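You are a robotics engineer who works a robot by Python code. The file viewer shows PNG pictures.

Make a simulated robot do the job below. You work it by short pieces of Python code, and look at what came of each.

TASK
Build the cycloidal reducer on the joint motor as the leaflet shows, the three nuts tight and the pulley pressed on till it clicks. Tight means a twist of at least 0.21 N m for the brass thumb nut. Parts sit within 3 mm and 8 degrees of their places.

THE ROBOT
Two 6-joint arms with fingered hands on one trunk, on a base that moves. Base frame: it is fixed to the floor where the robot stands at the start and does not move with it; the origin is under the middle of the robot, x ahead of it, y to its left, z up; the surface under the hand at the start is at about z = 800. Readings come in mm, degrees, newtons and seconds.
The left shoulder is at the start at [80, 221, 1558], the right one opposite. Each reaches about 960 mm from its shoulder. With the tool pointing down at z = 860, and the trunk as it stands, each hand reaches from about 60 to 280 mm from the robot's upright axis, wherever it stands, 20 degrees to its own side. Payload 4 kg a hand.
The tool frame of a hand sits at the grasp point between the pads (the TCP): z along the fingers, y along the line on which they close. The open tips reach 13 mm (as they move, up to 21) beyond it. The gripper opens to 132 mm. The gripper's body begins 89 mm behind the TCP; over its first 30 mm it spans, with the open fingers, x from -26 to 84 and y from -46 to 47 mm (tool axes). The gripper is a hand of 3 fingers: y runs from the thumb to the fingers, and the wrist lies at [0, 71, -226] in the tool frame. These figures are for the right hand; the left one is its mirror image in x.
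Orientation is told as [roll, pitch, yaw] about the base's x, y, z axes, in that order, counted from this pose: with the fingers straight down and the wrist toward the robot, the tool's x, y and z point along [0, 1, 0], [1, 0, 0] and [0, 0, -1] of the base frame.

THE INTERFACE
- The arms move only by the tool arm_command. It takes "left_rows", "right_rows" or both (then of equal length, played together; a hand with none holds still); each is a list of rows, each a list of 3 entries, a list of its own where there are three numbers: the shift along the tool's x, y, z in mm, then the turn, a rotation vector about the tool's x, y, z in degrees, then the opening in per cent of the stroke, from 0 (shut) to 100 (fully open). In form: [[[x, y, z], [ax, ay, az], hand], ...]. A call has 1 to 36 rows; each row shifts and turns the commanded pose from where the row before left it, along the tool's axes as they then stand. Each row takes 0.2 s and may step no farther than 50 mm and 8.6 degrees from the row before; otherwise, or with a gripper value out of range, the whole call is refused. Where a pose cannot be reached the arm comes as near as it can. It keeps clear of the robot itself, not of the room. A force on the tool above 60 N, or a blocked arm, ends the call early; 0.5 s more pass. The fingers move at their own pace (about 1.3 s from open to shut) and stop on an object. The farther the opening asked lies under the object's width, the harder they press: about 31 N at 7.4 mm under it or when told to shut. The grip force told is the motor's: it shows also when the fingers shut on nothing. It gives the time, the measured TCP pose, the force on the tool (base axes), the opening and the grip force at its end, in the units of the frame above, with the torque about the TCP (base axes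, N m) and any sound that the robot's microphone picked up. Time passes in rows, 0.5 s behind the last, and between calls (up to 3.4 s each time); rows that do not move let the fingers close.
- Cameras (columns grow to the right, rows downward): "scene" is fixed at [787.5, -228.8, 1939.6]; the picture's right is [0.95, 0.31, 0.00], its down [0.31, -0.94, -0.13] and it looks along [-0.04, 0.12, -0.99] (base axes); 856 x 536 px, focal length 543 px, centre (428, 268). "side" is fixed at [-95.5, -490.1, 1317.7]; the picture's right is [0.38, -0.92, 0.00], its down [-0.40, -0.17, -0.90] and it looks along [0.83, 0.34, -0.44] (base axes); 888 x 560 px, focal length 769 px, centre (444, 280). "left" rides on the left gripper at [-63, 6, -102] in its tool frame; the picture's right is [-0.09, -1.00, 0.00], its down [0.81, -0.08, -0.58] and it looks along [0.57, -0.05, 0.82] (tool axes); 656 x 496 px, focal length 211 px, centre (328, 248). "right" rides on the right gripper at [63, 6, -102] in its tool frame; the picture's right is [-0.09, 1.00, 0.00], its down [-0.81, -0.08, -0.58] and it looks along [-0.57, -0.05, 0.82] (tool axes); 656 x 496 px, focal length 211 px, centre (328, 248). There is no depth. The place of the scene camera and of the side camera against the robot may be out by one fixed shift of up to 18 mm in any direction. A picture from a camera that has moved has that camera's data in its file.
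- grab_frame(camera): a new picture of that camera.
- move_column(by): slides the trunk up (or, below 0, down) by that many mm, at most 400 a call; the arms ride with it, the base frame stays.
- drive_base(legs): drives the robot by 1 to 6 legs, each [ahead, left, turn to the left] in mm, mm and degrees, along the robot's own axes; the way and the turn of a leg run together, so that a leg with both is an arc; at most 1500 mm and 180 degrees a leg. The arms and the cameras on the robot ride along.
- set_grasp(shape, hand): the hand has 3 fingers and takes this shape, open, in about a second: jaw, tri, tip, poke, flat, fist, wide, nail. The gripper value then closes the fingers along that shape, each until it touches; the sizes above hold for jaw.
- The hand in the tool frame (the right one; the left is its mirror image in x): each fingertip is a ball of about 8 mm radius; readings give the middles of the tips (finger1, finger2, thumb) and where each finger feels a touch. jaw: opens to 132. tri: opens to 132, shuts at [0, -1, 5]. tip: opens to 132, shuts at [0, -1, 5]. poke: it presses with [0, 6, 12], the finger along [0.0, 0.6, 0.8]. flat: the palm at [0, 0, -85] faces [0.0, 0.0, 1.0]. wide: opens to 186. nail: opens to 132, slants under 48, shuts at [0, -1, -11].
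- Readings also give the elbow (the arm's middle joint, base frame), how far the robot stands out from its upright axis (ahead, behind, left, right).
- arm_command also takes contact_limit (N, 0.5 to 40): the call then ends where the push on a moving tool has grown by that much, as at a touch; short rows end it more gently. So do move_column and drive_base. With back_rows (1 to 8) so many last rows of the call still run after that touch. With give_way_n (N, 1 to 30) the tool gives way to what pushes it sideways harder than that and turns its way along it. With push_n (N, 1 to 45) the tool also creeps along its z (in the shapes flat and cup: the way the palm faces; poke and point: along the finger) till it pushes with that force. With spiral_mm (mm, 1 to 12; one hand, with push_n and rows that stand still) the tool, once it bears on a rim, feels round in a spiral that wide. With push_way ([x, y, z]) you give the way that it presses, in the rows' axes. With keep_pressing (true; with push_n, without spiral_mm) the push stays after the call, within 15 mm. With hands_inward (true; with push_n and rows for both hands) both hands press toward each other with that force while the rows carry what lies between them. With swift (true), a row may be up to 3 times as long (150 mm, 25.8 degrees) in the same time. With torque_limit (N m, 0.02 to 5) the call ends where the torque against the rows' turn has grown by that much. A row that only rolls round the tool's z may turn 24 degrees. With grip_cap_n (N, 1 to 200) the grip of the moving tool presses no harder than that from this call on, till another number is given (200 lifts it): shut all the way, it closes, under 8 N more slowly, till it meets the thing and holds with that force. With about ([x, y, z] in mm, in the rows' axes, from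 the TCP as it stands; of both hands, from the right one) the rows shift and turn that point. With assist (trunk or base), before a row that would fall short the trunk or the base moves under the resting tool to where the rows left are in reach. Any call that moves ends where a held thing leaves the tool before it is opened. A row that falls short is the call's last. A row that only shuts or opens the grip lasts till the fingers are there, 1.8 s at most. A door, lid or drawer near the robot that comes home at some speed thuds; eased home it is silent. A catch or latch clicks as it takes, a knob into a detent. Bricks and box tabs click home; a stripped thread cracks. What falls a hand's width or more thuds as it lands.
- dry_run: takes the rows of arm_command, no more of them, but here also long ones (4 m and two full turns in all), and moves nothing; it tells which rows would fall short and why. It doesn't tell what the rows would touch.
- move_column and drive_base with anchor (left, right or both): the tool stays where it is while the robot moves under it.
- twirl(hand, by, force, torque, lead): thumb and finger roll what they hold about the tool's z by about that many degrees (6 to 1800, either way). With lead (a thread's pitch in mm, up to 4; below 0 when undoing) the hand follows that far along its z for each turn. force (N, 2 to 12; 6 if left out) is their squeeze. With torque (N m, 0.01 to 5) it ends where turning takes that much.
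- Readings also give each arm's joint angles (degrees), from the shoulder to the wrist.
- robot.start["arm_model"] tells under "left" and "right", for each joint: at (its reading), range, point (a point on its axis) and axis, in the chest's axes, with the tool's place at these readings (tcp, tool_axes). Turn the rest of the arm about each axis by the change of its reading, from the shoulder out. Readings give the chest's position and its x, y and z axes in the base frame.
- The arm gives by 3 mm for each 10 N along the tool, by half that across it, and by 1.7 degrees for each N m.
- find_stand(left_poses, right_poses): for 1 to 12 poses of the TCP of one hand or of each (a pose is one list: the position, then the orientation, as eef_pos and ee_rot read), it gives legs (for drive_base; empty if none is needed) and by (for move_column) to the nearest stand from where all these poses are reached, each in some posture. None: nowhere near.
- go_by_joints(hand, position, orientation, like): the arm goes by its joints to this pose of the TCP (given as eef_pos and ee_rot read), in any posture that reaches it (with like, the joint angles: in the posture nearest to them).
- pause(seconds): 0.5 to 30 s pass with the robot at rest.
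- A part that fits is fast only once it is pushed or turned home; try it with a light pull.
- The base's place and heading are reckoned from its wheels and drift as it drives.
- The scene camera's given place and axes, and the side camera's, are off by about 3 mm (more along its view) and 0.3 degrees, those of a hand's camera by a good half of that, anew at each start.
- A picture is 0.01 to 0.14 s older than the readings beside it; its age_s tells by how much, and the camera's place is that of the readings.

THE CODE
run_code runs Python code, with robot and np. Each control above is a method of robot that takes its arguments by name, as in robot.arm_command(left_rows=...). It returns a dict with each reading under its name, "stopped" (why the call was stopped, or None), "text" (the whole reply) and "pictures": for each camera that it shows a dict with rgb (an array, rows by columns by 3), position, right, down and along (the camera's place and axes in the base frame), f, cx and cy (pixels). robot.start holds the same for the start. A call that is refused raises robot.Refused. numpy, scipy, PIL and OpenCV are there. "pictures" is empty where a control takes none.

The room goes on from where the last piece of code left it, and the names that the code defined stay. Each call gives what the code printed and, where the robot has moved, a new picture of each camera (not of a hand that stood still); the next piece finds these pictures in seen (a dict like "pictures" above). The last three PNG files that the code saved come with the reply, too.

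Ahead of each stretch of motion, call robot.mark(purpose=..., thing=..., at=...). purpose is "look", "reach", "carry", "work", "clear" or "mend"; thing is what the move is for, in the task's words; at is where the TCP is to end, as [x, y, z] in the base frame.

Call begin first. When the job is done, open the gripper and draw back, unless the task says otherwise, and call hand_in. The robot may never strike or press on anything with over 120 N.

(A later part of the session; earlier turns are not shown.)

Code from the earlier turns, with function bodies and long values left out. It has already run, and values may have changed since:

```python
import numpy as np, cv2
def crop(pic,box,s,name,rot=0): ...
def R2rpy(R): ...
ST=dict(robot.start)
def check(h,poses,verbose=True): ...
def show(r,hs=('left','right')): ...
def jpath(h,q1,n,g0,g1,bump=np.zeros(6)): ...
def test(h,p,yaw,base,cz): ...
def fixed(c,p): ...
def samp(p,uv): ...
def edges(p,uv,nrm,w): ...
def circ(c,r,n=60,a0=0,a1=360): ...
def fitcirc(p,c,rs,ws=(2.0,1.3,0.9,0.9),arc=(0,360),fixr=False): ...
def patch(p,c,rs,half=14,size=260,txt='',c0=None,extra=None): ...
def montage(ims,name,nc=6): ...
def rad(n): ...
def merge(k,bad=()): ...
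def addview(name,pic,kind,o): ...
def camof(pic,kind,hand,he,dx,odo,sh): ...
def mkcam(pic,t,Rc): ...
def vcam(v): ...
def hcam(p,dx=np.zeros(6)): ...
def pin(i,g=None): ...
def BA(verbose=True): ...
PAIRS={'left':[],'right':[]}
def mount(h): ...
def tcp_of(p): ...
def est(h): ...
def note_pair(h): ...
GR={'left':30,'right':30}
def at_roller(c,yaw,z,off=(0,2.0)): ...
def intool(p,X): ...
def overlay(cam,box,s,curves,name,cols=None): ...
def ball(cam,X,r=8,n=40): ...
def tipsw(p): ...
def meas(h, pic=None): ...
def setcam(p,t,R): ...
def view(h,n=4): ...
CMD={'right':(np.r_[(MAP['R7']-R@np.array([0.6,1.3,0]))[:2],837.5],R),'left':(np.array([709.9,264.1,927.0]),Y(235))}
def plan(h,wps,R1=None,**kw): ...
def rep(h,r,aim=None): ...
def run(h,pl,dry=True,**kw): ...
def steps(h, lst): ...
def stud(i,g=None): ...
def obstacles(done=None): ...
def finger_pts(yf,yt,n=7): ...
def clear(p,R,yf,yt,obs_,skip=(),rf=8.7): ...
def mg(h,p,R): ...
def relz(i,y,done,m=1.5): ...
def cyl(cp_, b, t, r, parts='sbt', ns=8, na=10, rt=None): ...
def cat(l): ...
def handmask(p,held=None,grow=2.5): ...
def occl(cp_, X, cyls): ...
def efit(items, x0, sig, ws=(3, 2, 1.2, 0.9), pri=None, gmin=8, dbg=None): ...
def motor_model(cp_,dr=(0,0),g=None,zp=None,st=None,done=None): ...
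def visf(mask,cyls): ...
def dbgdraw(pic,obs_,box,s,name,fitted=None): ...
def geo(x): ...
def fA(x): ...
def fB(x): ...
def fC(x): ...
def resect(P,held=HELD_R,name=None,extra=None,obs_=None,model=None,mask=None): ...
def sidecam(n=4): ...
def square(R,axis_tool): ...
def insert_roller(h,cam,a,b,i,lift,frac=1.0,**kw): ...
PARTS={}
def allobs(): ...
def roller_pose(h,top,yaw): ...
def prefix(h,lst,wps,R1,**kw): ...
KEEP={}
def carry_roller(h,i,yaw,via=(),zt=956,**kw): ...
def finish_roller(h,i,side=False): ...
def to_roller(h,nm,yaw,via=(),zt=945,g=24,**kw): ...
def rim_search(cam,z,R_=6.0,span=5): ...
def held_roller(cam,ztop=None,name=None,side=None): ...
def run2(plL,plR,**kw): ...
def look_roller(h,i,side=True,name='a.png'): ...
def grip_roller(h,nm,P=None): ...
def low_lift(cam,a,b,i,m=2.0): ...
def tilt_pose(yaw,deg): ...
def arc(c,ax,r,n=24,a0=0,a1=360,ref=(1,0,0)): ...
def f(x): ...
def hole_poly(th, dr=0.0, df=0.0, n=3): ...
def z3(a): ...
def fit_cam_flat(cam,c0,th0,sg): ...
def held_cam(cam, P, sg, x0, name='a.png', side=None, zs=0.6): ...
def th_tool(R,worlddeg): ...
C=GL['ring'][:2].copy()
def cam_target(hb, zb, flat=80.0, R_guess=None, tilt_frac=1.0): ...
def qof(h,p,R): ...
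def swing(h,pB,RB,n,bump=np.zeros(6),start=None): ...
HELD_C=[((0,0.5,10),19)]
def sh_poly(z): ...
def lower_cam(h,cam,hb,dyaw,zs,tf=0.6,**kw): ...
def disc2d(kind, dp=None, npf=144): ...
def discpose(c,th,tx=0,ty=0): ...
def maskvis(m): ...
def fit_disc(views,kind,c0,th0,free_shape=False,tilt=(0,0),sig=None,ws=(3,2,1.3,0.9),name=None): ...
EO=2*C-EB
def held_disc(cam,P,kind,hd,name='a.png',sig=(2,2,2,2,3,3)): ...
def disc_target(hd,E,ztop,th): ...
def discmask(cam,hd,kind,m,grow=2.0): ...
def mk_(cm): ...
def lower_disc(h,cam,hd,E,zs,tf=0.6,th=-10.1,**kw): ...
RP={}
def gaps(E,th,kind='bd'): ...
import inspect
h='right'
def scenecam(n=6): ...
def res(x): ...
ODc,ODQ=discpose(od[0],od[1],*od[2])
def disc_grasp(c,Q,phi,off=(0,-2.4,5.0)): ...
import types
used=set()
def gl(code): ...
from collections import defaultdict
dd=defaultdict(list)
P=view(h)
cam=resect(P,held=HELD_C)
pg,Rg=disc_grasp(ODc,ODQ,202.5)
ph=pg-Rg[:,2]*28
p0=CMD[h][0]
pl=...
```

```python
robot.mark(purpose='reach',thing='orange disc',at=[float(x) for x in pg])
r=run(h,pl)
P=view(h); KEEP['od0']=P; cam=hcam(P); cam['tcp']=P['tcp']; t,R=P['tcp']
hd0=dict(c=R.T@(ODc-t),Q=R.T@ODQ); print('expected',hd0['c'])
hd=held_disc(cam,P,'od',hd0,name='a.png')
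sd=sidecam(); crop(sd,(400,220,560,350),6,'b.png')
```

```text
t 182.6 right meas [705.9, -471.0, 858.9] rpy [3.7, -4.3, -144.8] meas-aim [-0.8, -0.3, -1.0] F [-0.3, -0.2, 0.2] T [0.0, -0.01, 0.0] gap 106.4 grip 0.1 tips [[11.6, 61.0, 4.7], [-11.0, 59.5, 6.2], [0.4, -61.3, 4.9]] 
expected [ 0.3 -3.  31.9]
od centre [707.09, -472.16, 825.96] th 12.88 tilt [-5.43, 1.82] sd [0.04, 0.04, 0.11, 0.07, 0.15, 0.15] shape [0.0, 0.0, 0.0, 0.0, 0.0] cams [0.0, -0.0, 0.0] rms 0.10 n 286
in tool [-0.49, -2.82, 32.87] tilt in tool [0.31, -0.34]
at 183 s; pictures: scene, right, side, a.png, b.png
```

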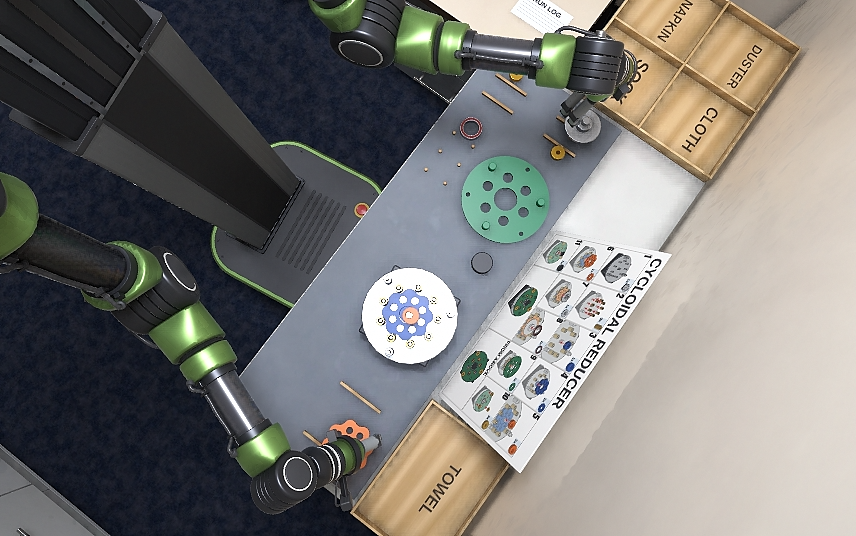

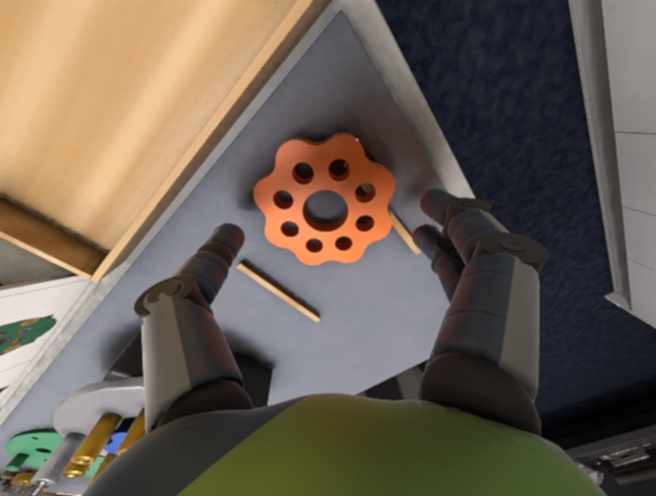

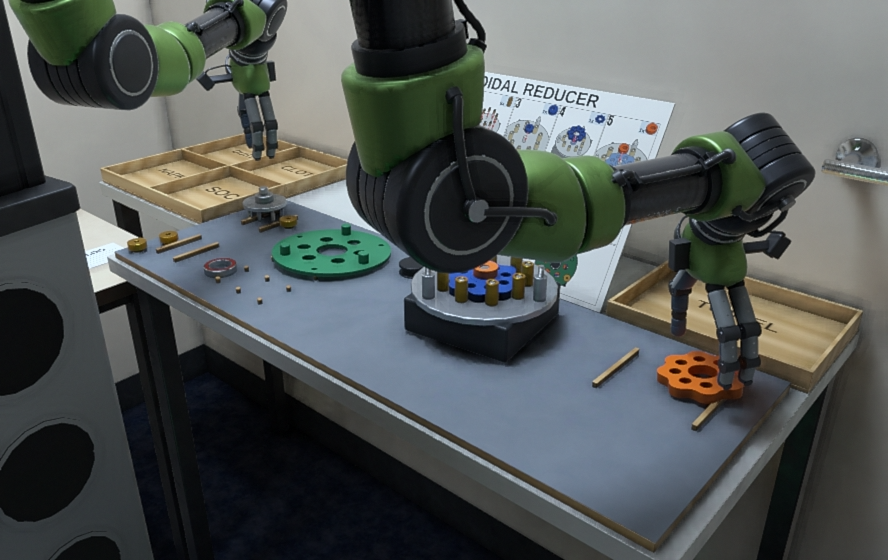

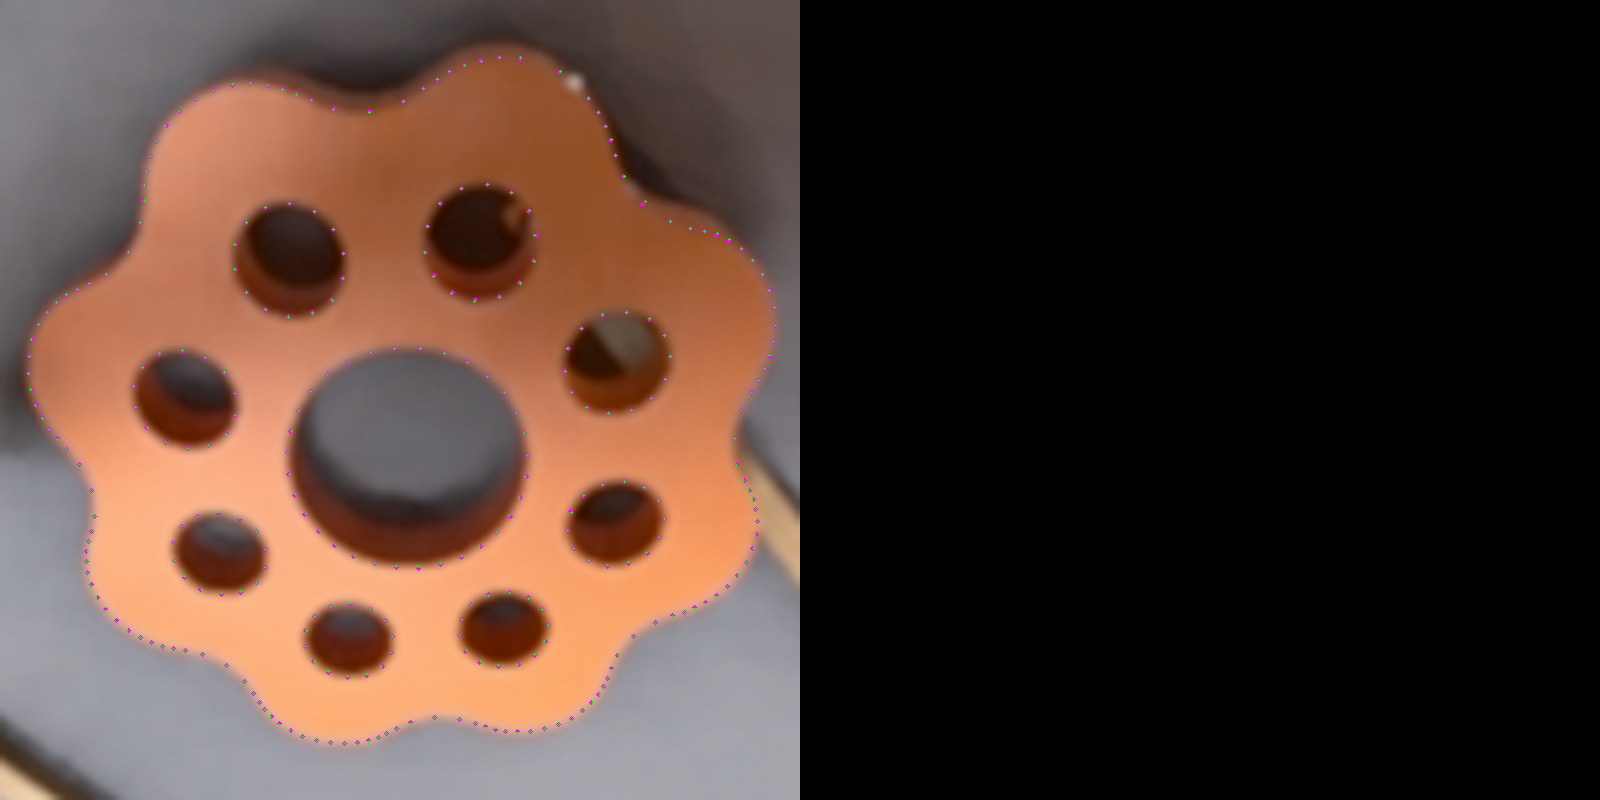

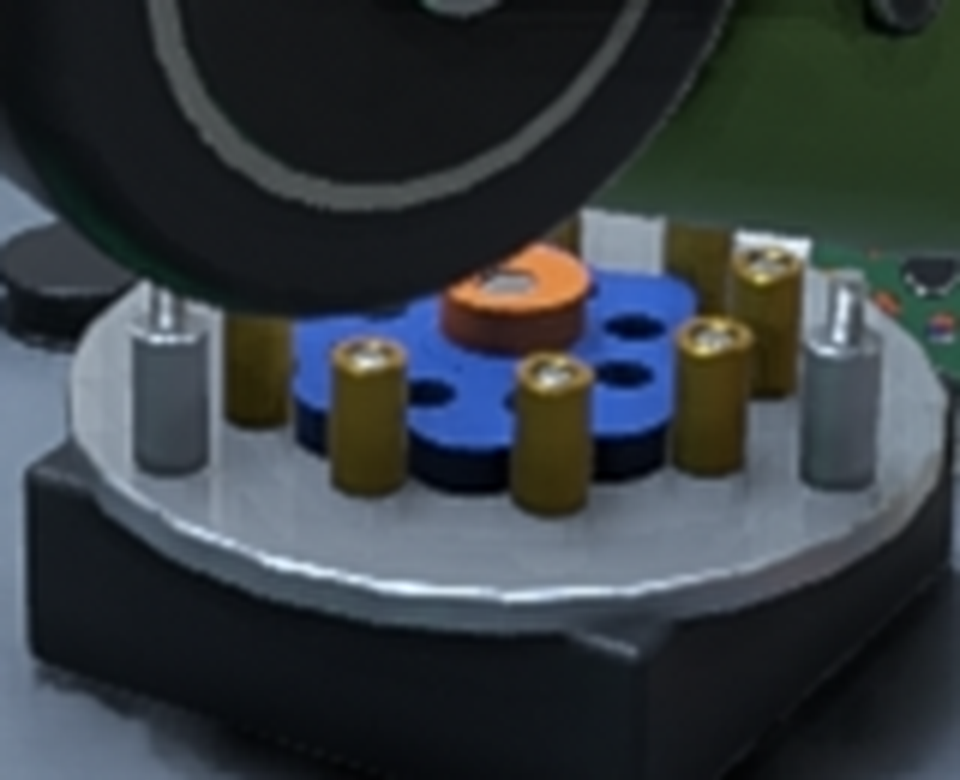

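```python
t,R=P['tcp']; d=R@(hd['c']-np.array([0,-2.4,4.8])); 
tgt=t+d   # in measured coordinates
p0=CMD[h][0]; print(tgt,pg)
dd_=tgt-p0
lst=[(p0+dd_*s,Rg,80) for s in (0.15,0.33,0.51,0.69,0.85,0.95,1)]
r=run(h,steps(h,lst),contact_limit=3)
P=view(h); KEEP['od1']=P; cam=hcam(P); cam['tcp']=P['tcp']; t,R=P['tcp']
hd=held_disc(cam,P,'od',dict(c=np.array([0,-2.4,5.]),Q=hd['Q']),name='a.png')
```

```text
[ 705.2 -473.1  830.9] [ 705.9 -473.5  832.1]
t 184.3 right meas [705.9, -473.3, 830.0] rpy [3.6, -4.2, -144.7] meas-aim [0.7, -0.2, -0.9] F [-1.4, 0.6, 0.7] T [0.06, -0.1, 0.05] gap 106.4 grip 0.0 tips [[11.6, 61.0, 4.7], [-11.0, 59.5, 6.2], [0.4, -61.3, 4.9]] {'right_touch': [None, None, [-5.6, -68.9, 13.4]]}
od centre [707.68, -472.53, 826.11] th 12.98 tilt [-5.4, 1.72] sd [0.03, 0.04, 0.08, 0.06, 0.11, 0.11] shape [0.0, 0.0, 0.0, 0.0, 0.0] cams [0.0, 0.0, -0.0] rms 0.10 n 285
in tool [0.19, -2.15, 3.76] tilt in tool [0.23, -0.3]
at 184 s; pictures: scene, right, side, a.png
```

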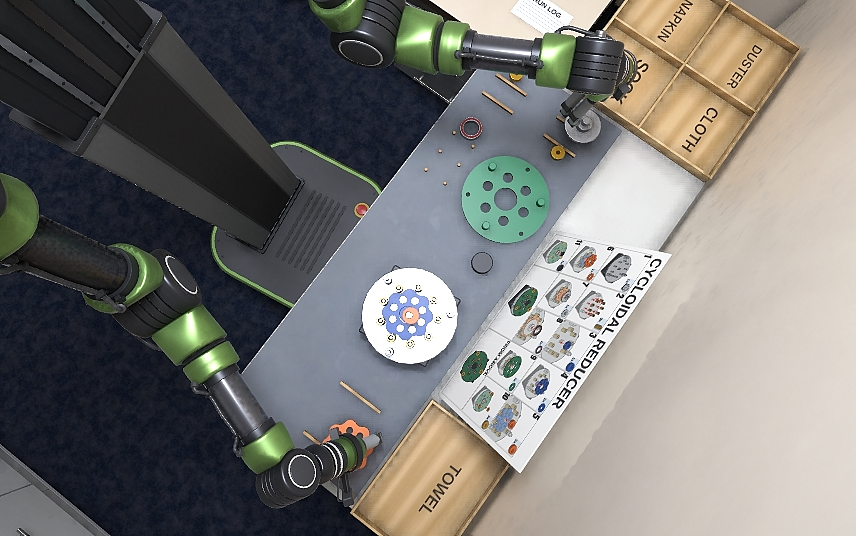

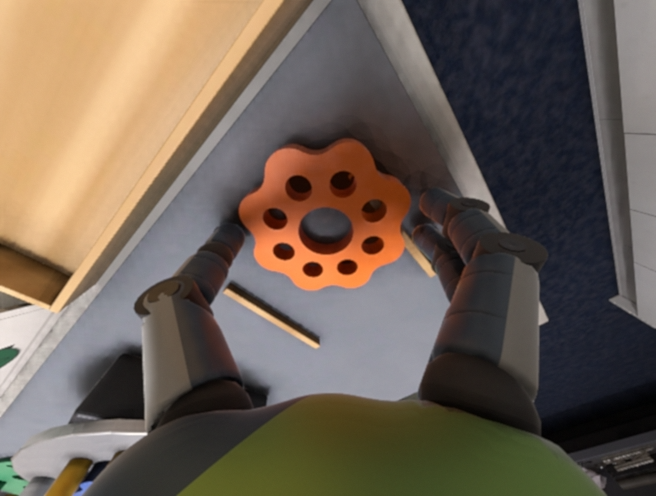

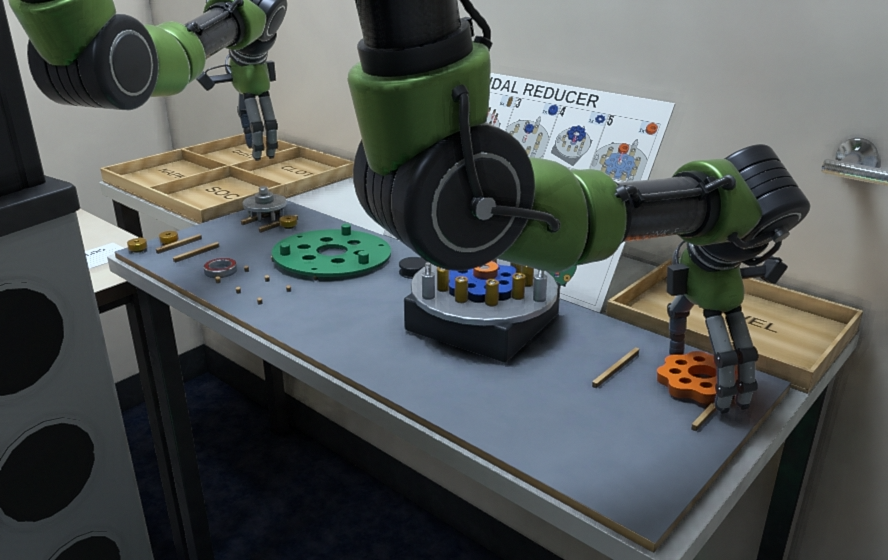

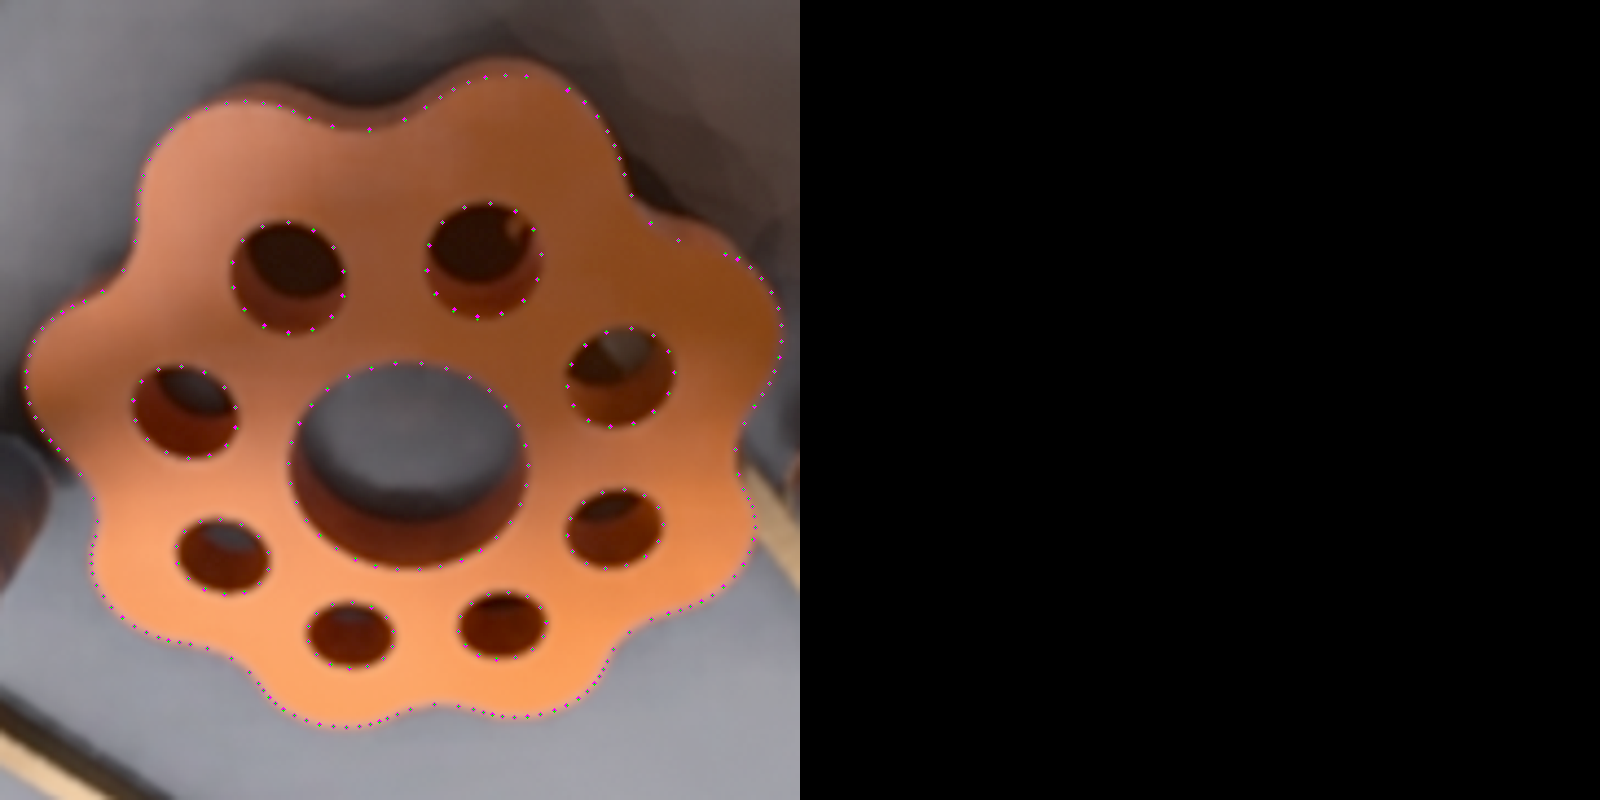

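```python
p1=CMD[h][0]+Rg@np.array([0.1,0.1,-1.25])
r=run(h,steps(h,[(p1,Rg,76),(None,None,70),(None,None,0)]),grip_cap_n=14)
P=view(h); KEEP['od2']=P; cam=hcam(P); cam['tcp']=P['tcp']; t,R=P['tcp']
hd=held_disc(cam,P,'od',dict(c=np.array([0,-2.4,5.]),Q=hd['Q']),name='a.png')
```

```text
t 185.5 right meas [706.1, -473.1, 830.0] rpy [3.6, -4.2, -144.8] meas-aim [0.8, -0.0, -2.2] F [0.4, -0.3, 1.2] T [0.01, -0.03, 0.01] gap 87.0 grip 14.4 tips [[11.6, 51.3, 5.3], [-12.4, 50.9, 6.1], [-0.3, -51.8, 4.8]] {'left_mean force': [-0.48, 0.07, -0.01], 'right_mean force': [0.66, -0.1, 1.14], 'right_touch': [[12.0, 45.1, 5.7], [-12.3, 45.8, 6.4], [0.2, -45.9, 5.1]]}
od centre [707.64, -471.74, 826.56] th 12.85 tilt [-5.17, 2.14] sd [0.03, 0.04, 0.09, 0.06, 0.12, 0.11] shape [0.0, 0.0, 0.0, 0.0, 0.0] cams [0.0, -0.0, -0.0] rms 0.10 n 258
in tool [-0.45, -2.31, 3.25] tilt in tool [0.6, -0.51]
at 186 s; pictures: scene, right, side, a.png
```

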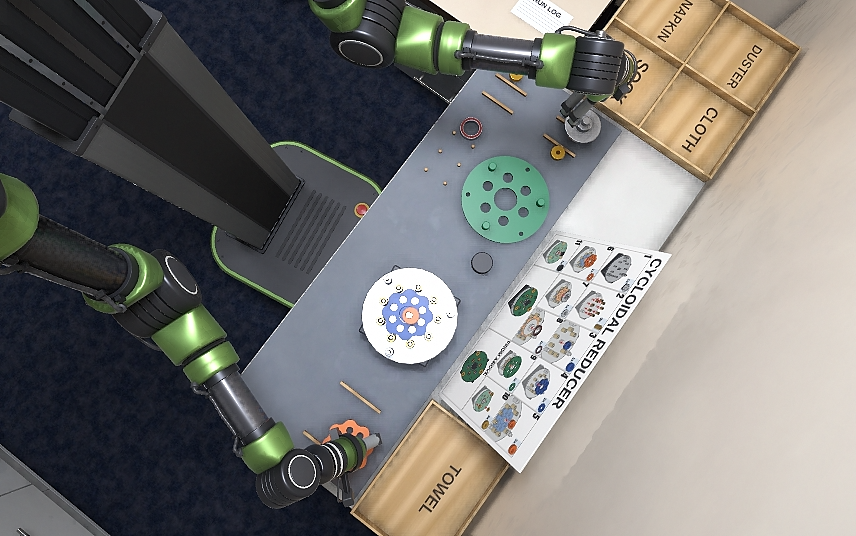

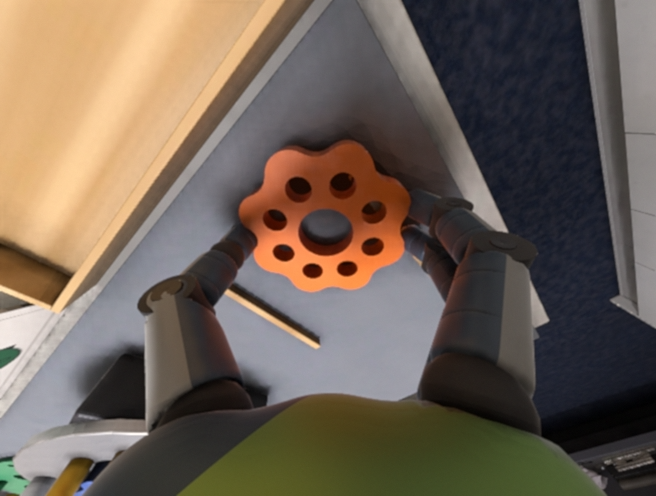

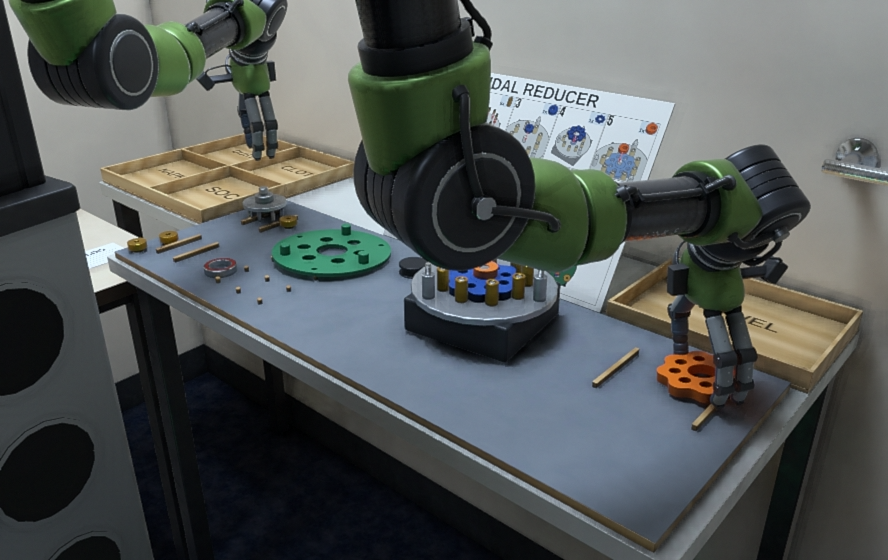

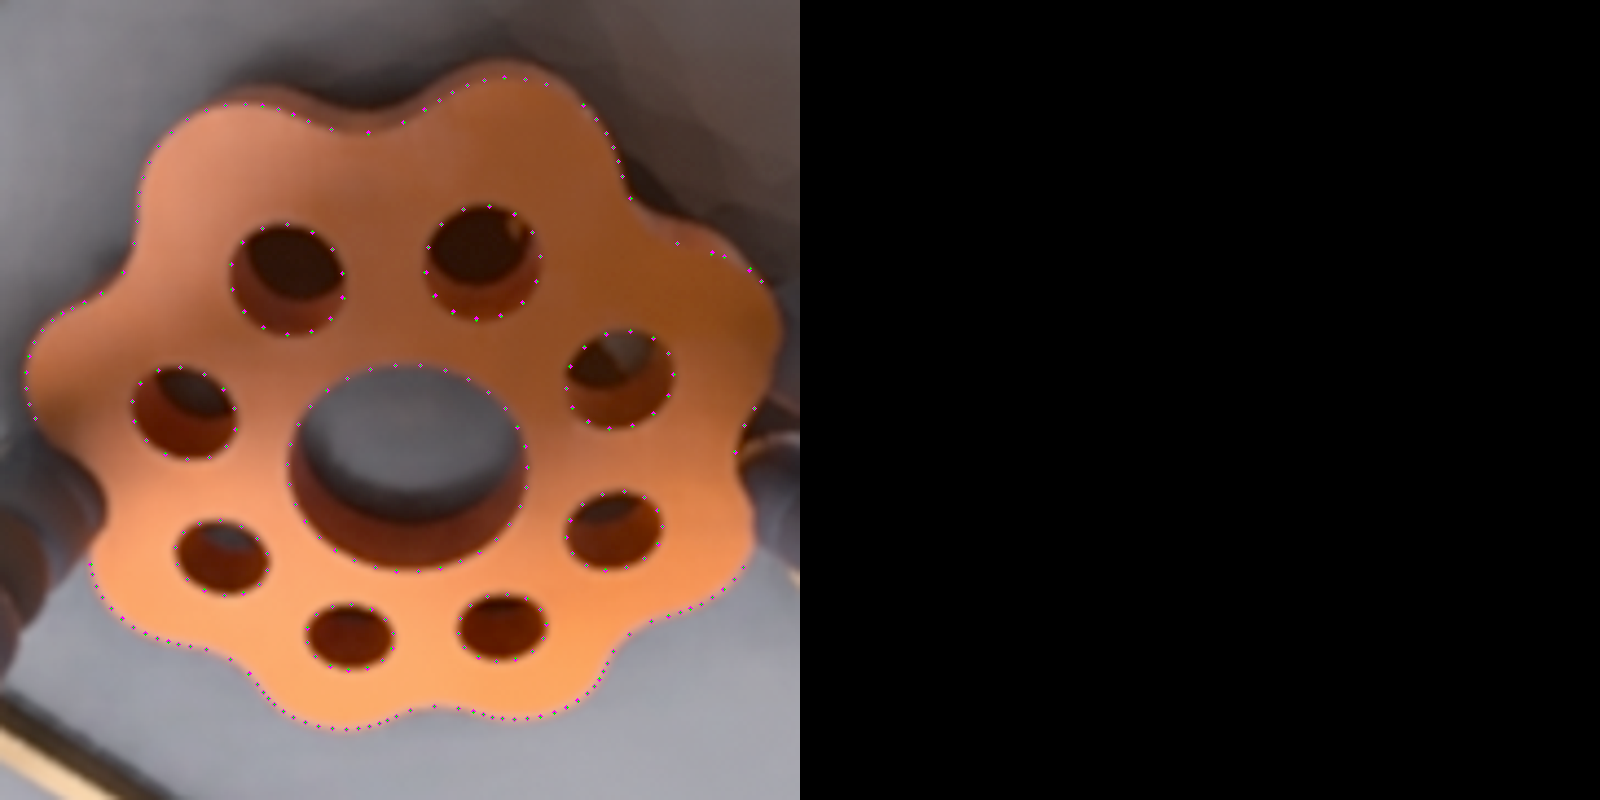

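```python
PARTS.pop('od',None)
pt,Rt=disc_target(hd,EO,902+12,34.9); print(pt,R2rpy(Rt),mg(h,pt,Rt))
print('gaps',np.round(gaps(EO,34.9,'od'),2))
pt=pt-np.array([0.4,0.4,-0.4])
qs=tuple('q%d'%i for i in range(9))+('shaft',)
pe=pt-[0,0,5]
print(clear(pe,Rt,51,-52,obstacles(),skip=qs),clear(pe,Rt,57,-57,obstacles(),skip=qs))
p0=CMD[h][0]
pl=plan(h,[np.r_[p0[:2],946],np.r_[pt[:2],946],pt],Rt,fillet=[60,16],rot_win=(0.18,0.8),vmax=190,acc=230)
for p,R,g in pl[0]:
    Xd=p+(hd['c']+(disc2d('od')[0][:144]-[0,0,12])@hd['Q'].T)@R.T
    dmin=min((np.hypot(np.maximum(np.linalg.norm(Xd[:,:2]-c,axis=1)-r_,0),np.maximum(Xd[:,2]-z1,0)).min(),nm) for c,r_,z0,z1,nm in allobs())
    print(np.round(p,1),round(g),'mg %.1f'%mg(h,p,R),clear(p,R,51,-52,allobs()),dmin)
```

```text
[ 746.8 -195.8  917.2] [   0.6    0.5 -122.7] 38.08003894354597
gaps [0.7 0.7 0.6 0.8 0.6 0.7 0.5 0.5 0.7]
(np.float64(3.1638014714467175), 't2') (np.float64(2.4461158362188034), 't2')
[ 705.3 -473.1  836. ] 0 mg 41.6 (99, '') (np.float64(139.4616443283428), 'motor')
[ 705.3 -473.1  847. ] 0 mg 40.0 (99, '') (np.float64(139.4616443283428), 'motor')
[ 705.3 -473.1  864.2] 0 mg 37.6 (99, '') (np.float64(139.4616443283428), 'motor')
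[ 705.3 -473.1  886.6] 0 mg 33.6 (99, '') (np.float64(139.5844113828144), 'motor')
[ 706.1 -467.3  912.4] 0 mg 29.1 (99, '') (np.float64(135.79678216919078), 'motor')
[ 709.2 -446.9  933.4] 0 mg 26.0 (99, '') (np.float64(121.35469525114003), 'motor')
[ 713.7 -416.6  943.4] 0 mg 25.1 (99, '') (np.float64(93.98211202190458), 's2')
[ 718.6 -383.3  946. ] 0 mg 25.5 (np.float64(71.60802659597896), 't2') (np.float64(62.18381125743507), 't2')
[ 723.6 -349.4  946. ] 0 mg 26.5 (np.float64(44.04724108886394), 't2') (np.float64(30.41917972750058), 't2')
[ 728.6 -316.   946. ] 0 mg 27.7 (np.float64(30.806198661187867), 't2') (np.float64(16.650608810573072), 't2')
[ 733.4 -284.   946. ] 0 mg 29.0 (np.float64(34.773436435842015), 'q5') (np.float64(31.789388373933296), 'q5')
[ 737.8 -254.4  946. ] 0 mg 30.4 (np.float64(32.90349251688255), 't2') (np.float64(27.01914669706151), 't2')
[ 741.7 -228.   946. ] 0 mg 31.7 (np.float64(19.75120750243625), 't2') (np.float64(18.324681896513994), 't2')
[ 745.  -205.9  945.2] 0 mg 33.4 (np.float64(20.728087545233365), 't2') (np.float64(23.00764692959837), 't2')
[ 746.4 -196.3  932.5] 0 mg 35.9 (np.float64(15.402947102699972), 't2') (np.float64(19.2699234861077), 'q5')
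[ 746.4 -196.2  921.5] 0 mg 37.5 (np.float64(7.680698584012884), 't2') (np.float64(8.276411147865247), 'q6')
[ 746.4 -196.2  917.6] 0 mg 38.0 (np.float64(5.304464643507959), 'q6') (np.float64(4.399999999999977), 'q6')
at 186 s; pictures: none, as the robot has not moved
```

```python
robot.mark(purpose='carry',thing='orange disc',at=[float(x) for x in pt-[0,0,4]])
r=run(h,pl)
P=view(h); KEEP['od3']=P
cam=hcam(P); cam['tcp']=P['tcp']
hd=held_disc(cam,P,'od',hd,name=None)
m=discmask(cam,hd,'od',handmask(P,None))
cam=resect(P,mask=m,name='b.png')
hd=held_disc(cam,P,'od',hd,name='a.png')
print('EO',EO,'off',hd['cw'][:2]-EO, 'gaps',np.round(gaps(hd['cw'][:2],hd['th'],'od'),2))
```

```text
t 189.3 right meas [746.4, -196.6, 918.4] rpy [0.5, 0.9, -122.7] meas-aim [0.0, -0.4, 0.8] F [0.3, 0.8, -0.8] T [-0.01, -0.01, -0.01] gap 87.1 grip 13.6 tips [[11.6, 51.3, 5.3], [-12.4, 50.9, 6.1], [-0.7, -51.4, 5.3]] {'right_touch': [[12.1, 45.8, 6.3], [-11.7, 44.0, 6.7], [1.4, -45.2, 4.4]]}
od centre [747.48, -194.33, 914.85] th 34.85 tilt [0.1, -0.34] sd [0.04, 0.04, 0.1, 0.07, 0.13, 0.13] shape [0.0, 0.0, 0.0, 0.0, 0.0] cams [-0.0, -0.0, 0.0] rms 0.15 n 260
in tool [-0.4, -2.44, 3.63] tilt in tool [0.28, -0.61]
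resect [0.39, -0.94, 0.26, -0.03, -0.02, -0.07, -0.18, -0.13] sd [0.21, 0.22, 0.21] rms 0.15 n 135 tcp [746.92, -197.56, 918.67] rpy [0.54, 0.87, -122.77] tcp-cmd [0.49, -1.34, 1.03]
od centre [747.97, -195.26, 915.07] th 34.79 tilt [0.07, -0.37] sd [0.04, 0.04, 0.1, 0.07, 0.13, 0.13] shape [0.0, 0.0, 0.0, 0.0, 0.0] cams [-0.0, 0.0, -0.0] rms 0.15 n 260
in tool [-0.4, -2.44, 3.63] tilt in tool [0.27, -0.62]
EO [ 747.7 -193.6] off [ 0.2 -1.6] gaps [ 1.9  2.3  2.2  1.1 -0.9 -0.9 -0.5  0.3  1.2]
at 189 s; pictures: scene, right, side, b.png, a.png
```

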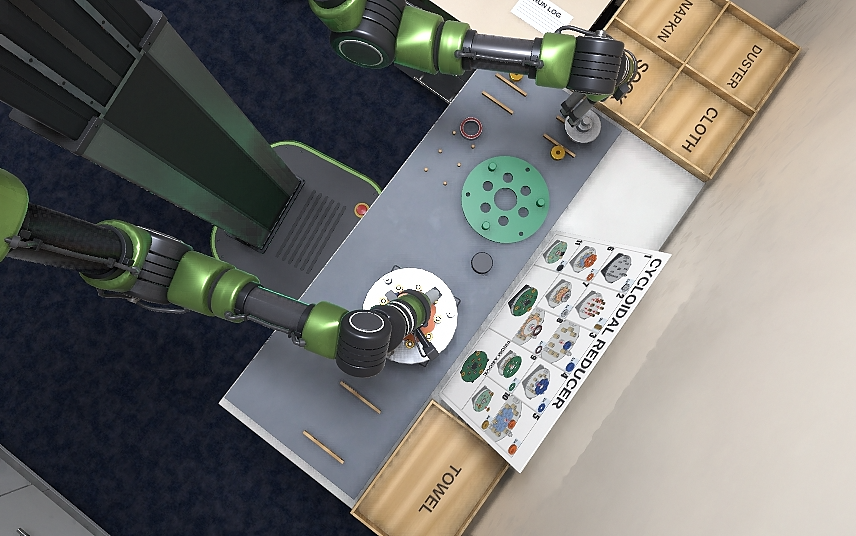

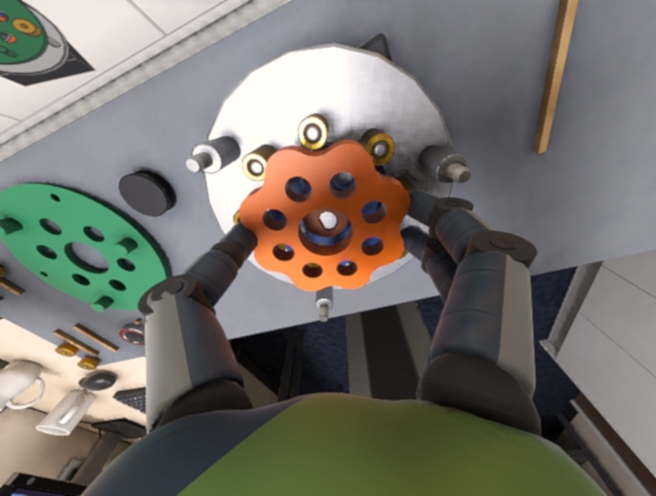

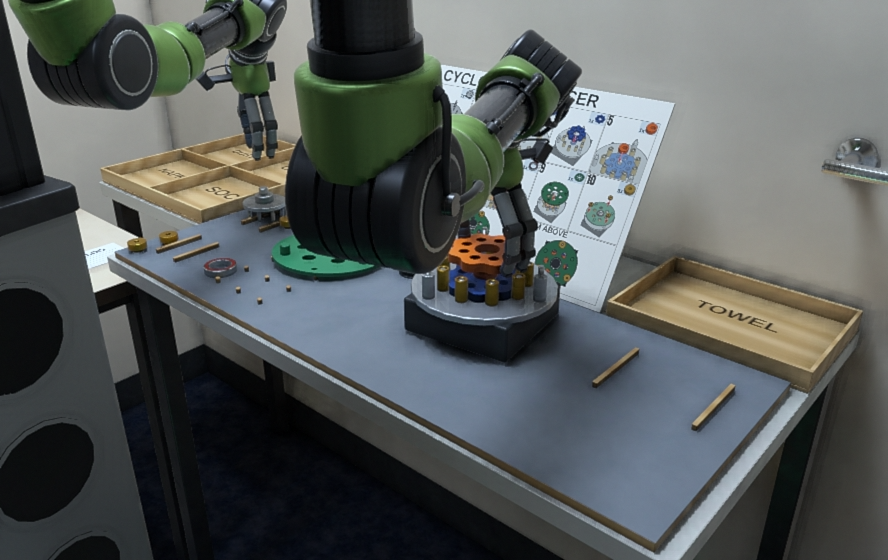

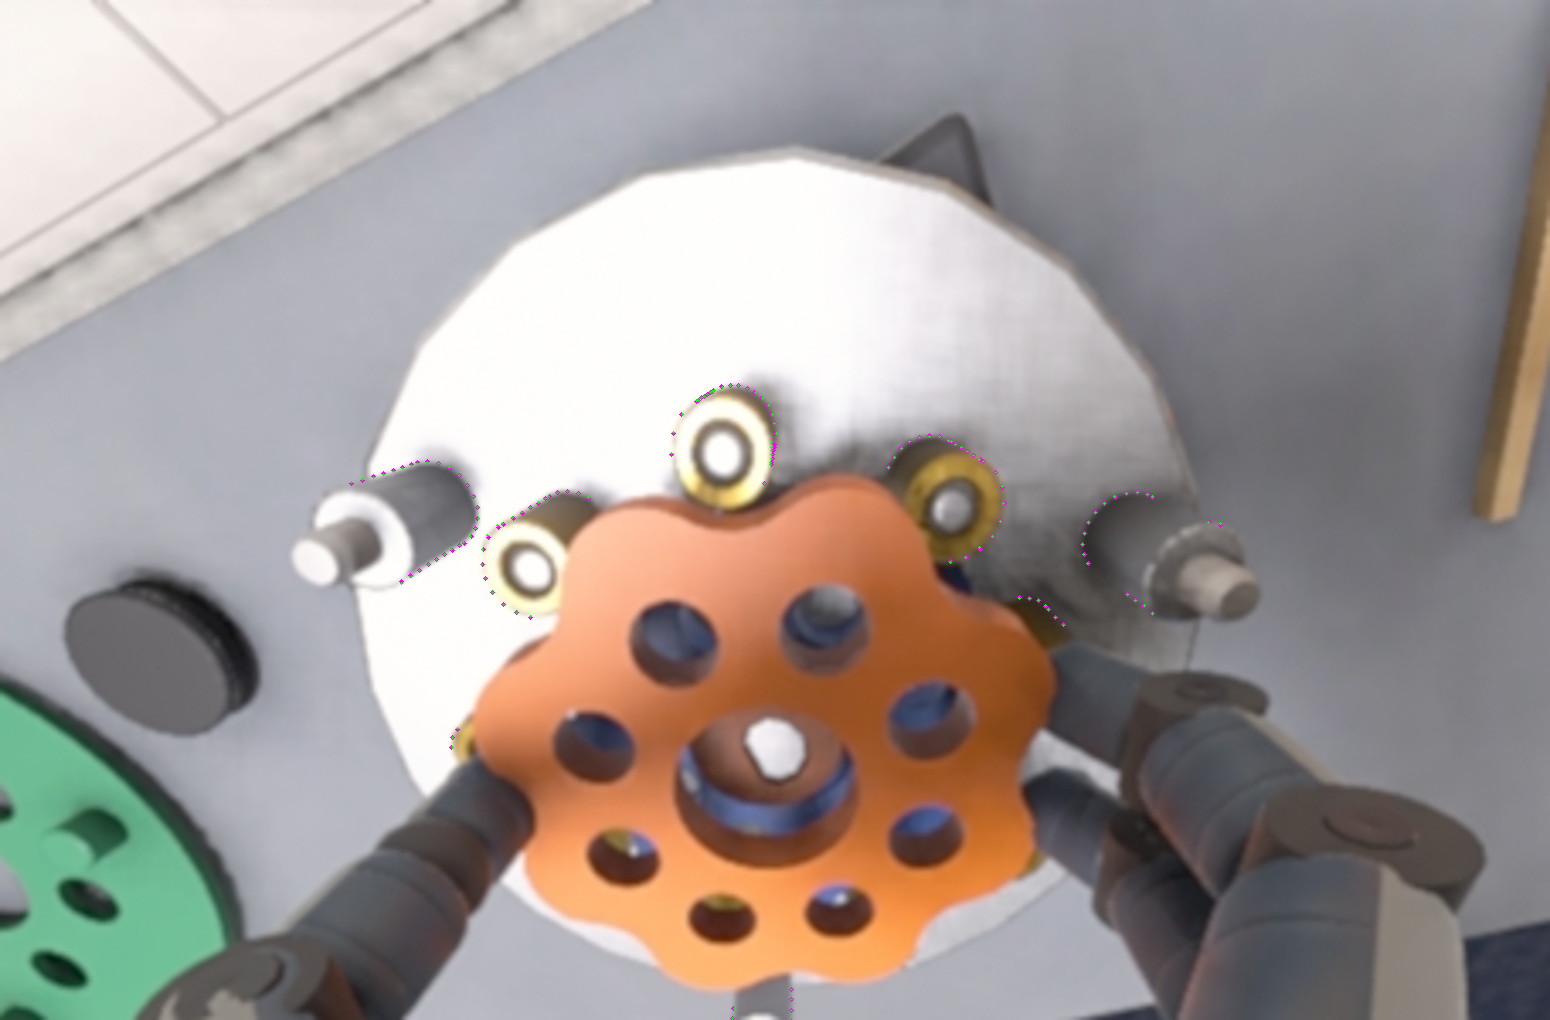

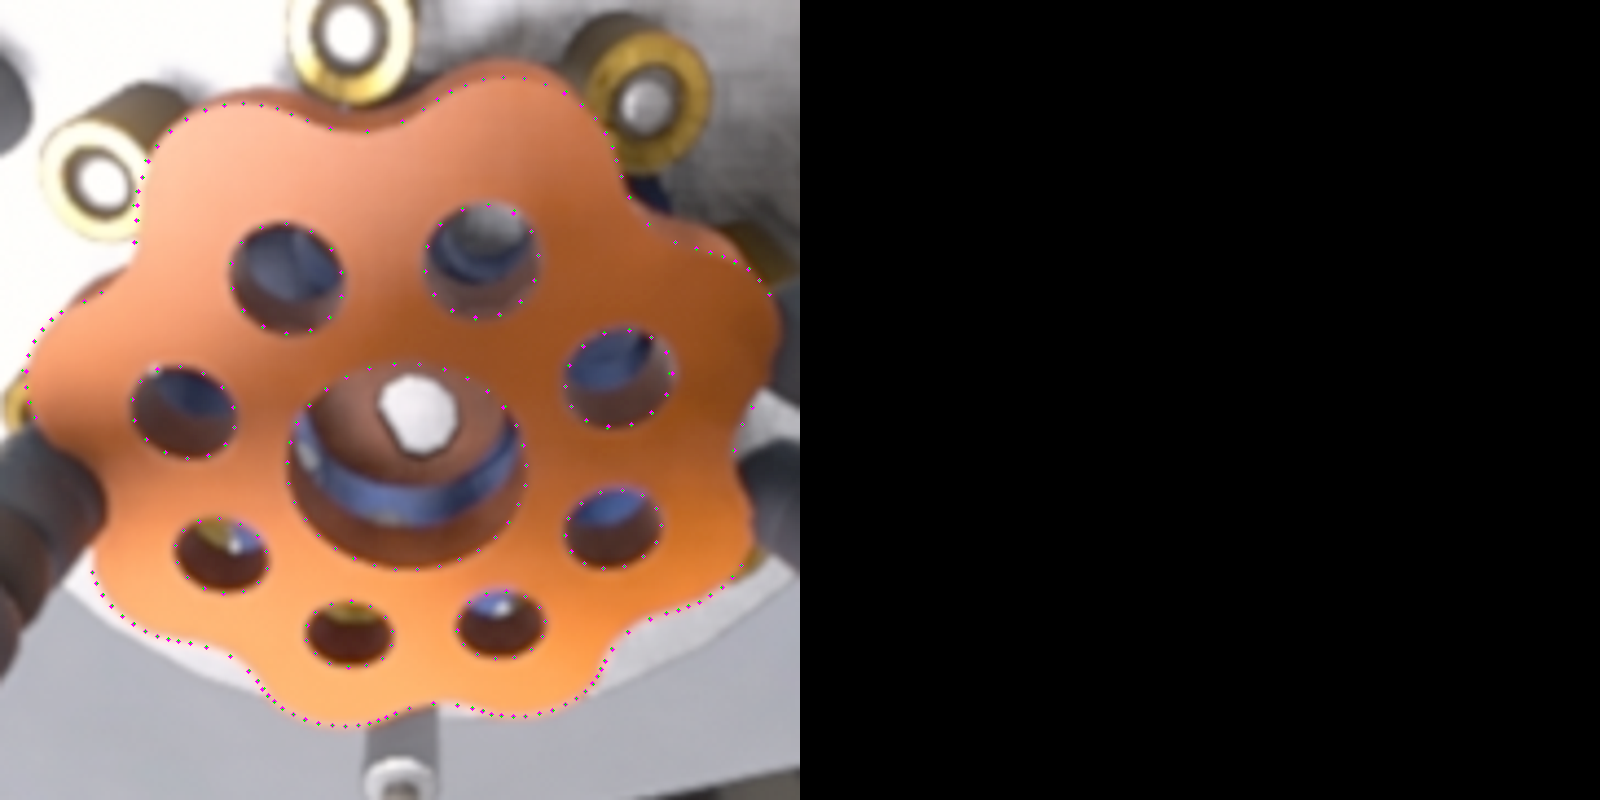

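```python
sd=sidecam(8)
msk=np.zeros(sd['rgb'].shape[:2],np.uint8)
rgb=sd['rgb'].astype(int); org=((rgb[...,0]-rgb[...,2])>45)&(rgb[...,0]>1.5*rgb[...,1])
near=cv2.dilate(org.astype(np.uint8),np.ones((7,7),np.uint8))
msk[:]=1-near; msk[:,:458]=1; msk[:,503:]=1
o2=fit_disc([(sd,msk,0.02)],'od',hd['cw'],hd['th'],tilt=hd['tl'],sig=[0.15,2,0.5,1,0.2,0.2],ws=(1.5,1,0.8),name='a.png')
X,T=sh_poly(np.zeros(6)) if False else (None,None)
ov=[circ(np.r_[C,889.6],5.9,40),circ(np.r_[EO,891.6],15.75,60)]+[circ(pin(i),3.0,20) for i in range(9)]+[circ(np.r_[RP[i],897.5],7.85,40) for i in range(9)]+[circ(np.r_[stud(i)[:2],912.6],3.8,24) for i in range(3)]
overlay(cam,(180,100,480,330),5.4,ov,'b.png')
```

```text
od centre [747.97, -194.98, 915.21] th 34.79 tilt [-0.01, -0.36] sd [0.15, 0.12, 0.1, 0.24, 0.14, 0.1] shape [0.0, 0.0, 0.0, 0.0, 0.0] cams [-0.0, -0.0, -0.0] rms 0.12 n 175
at 189 s; pictures: a.png, b.png
```

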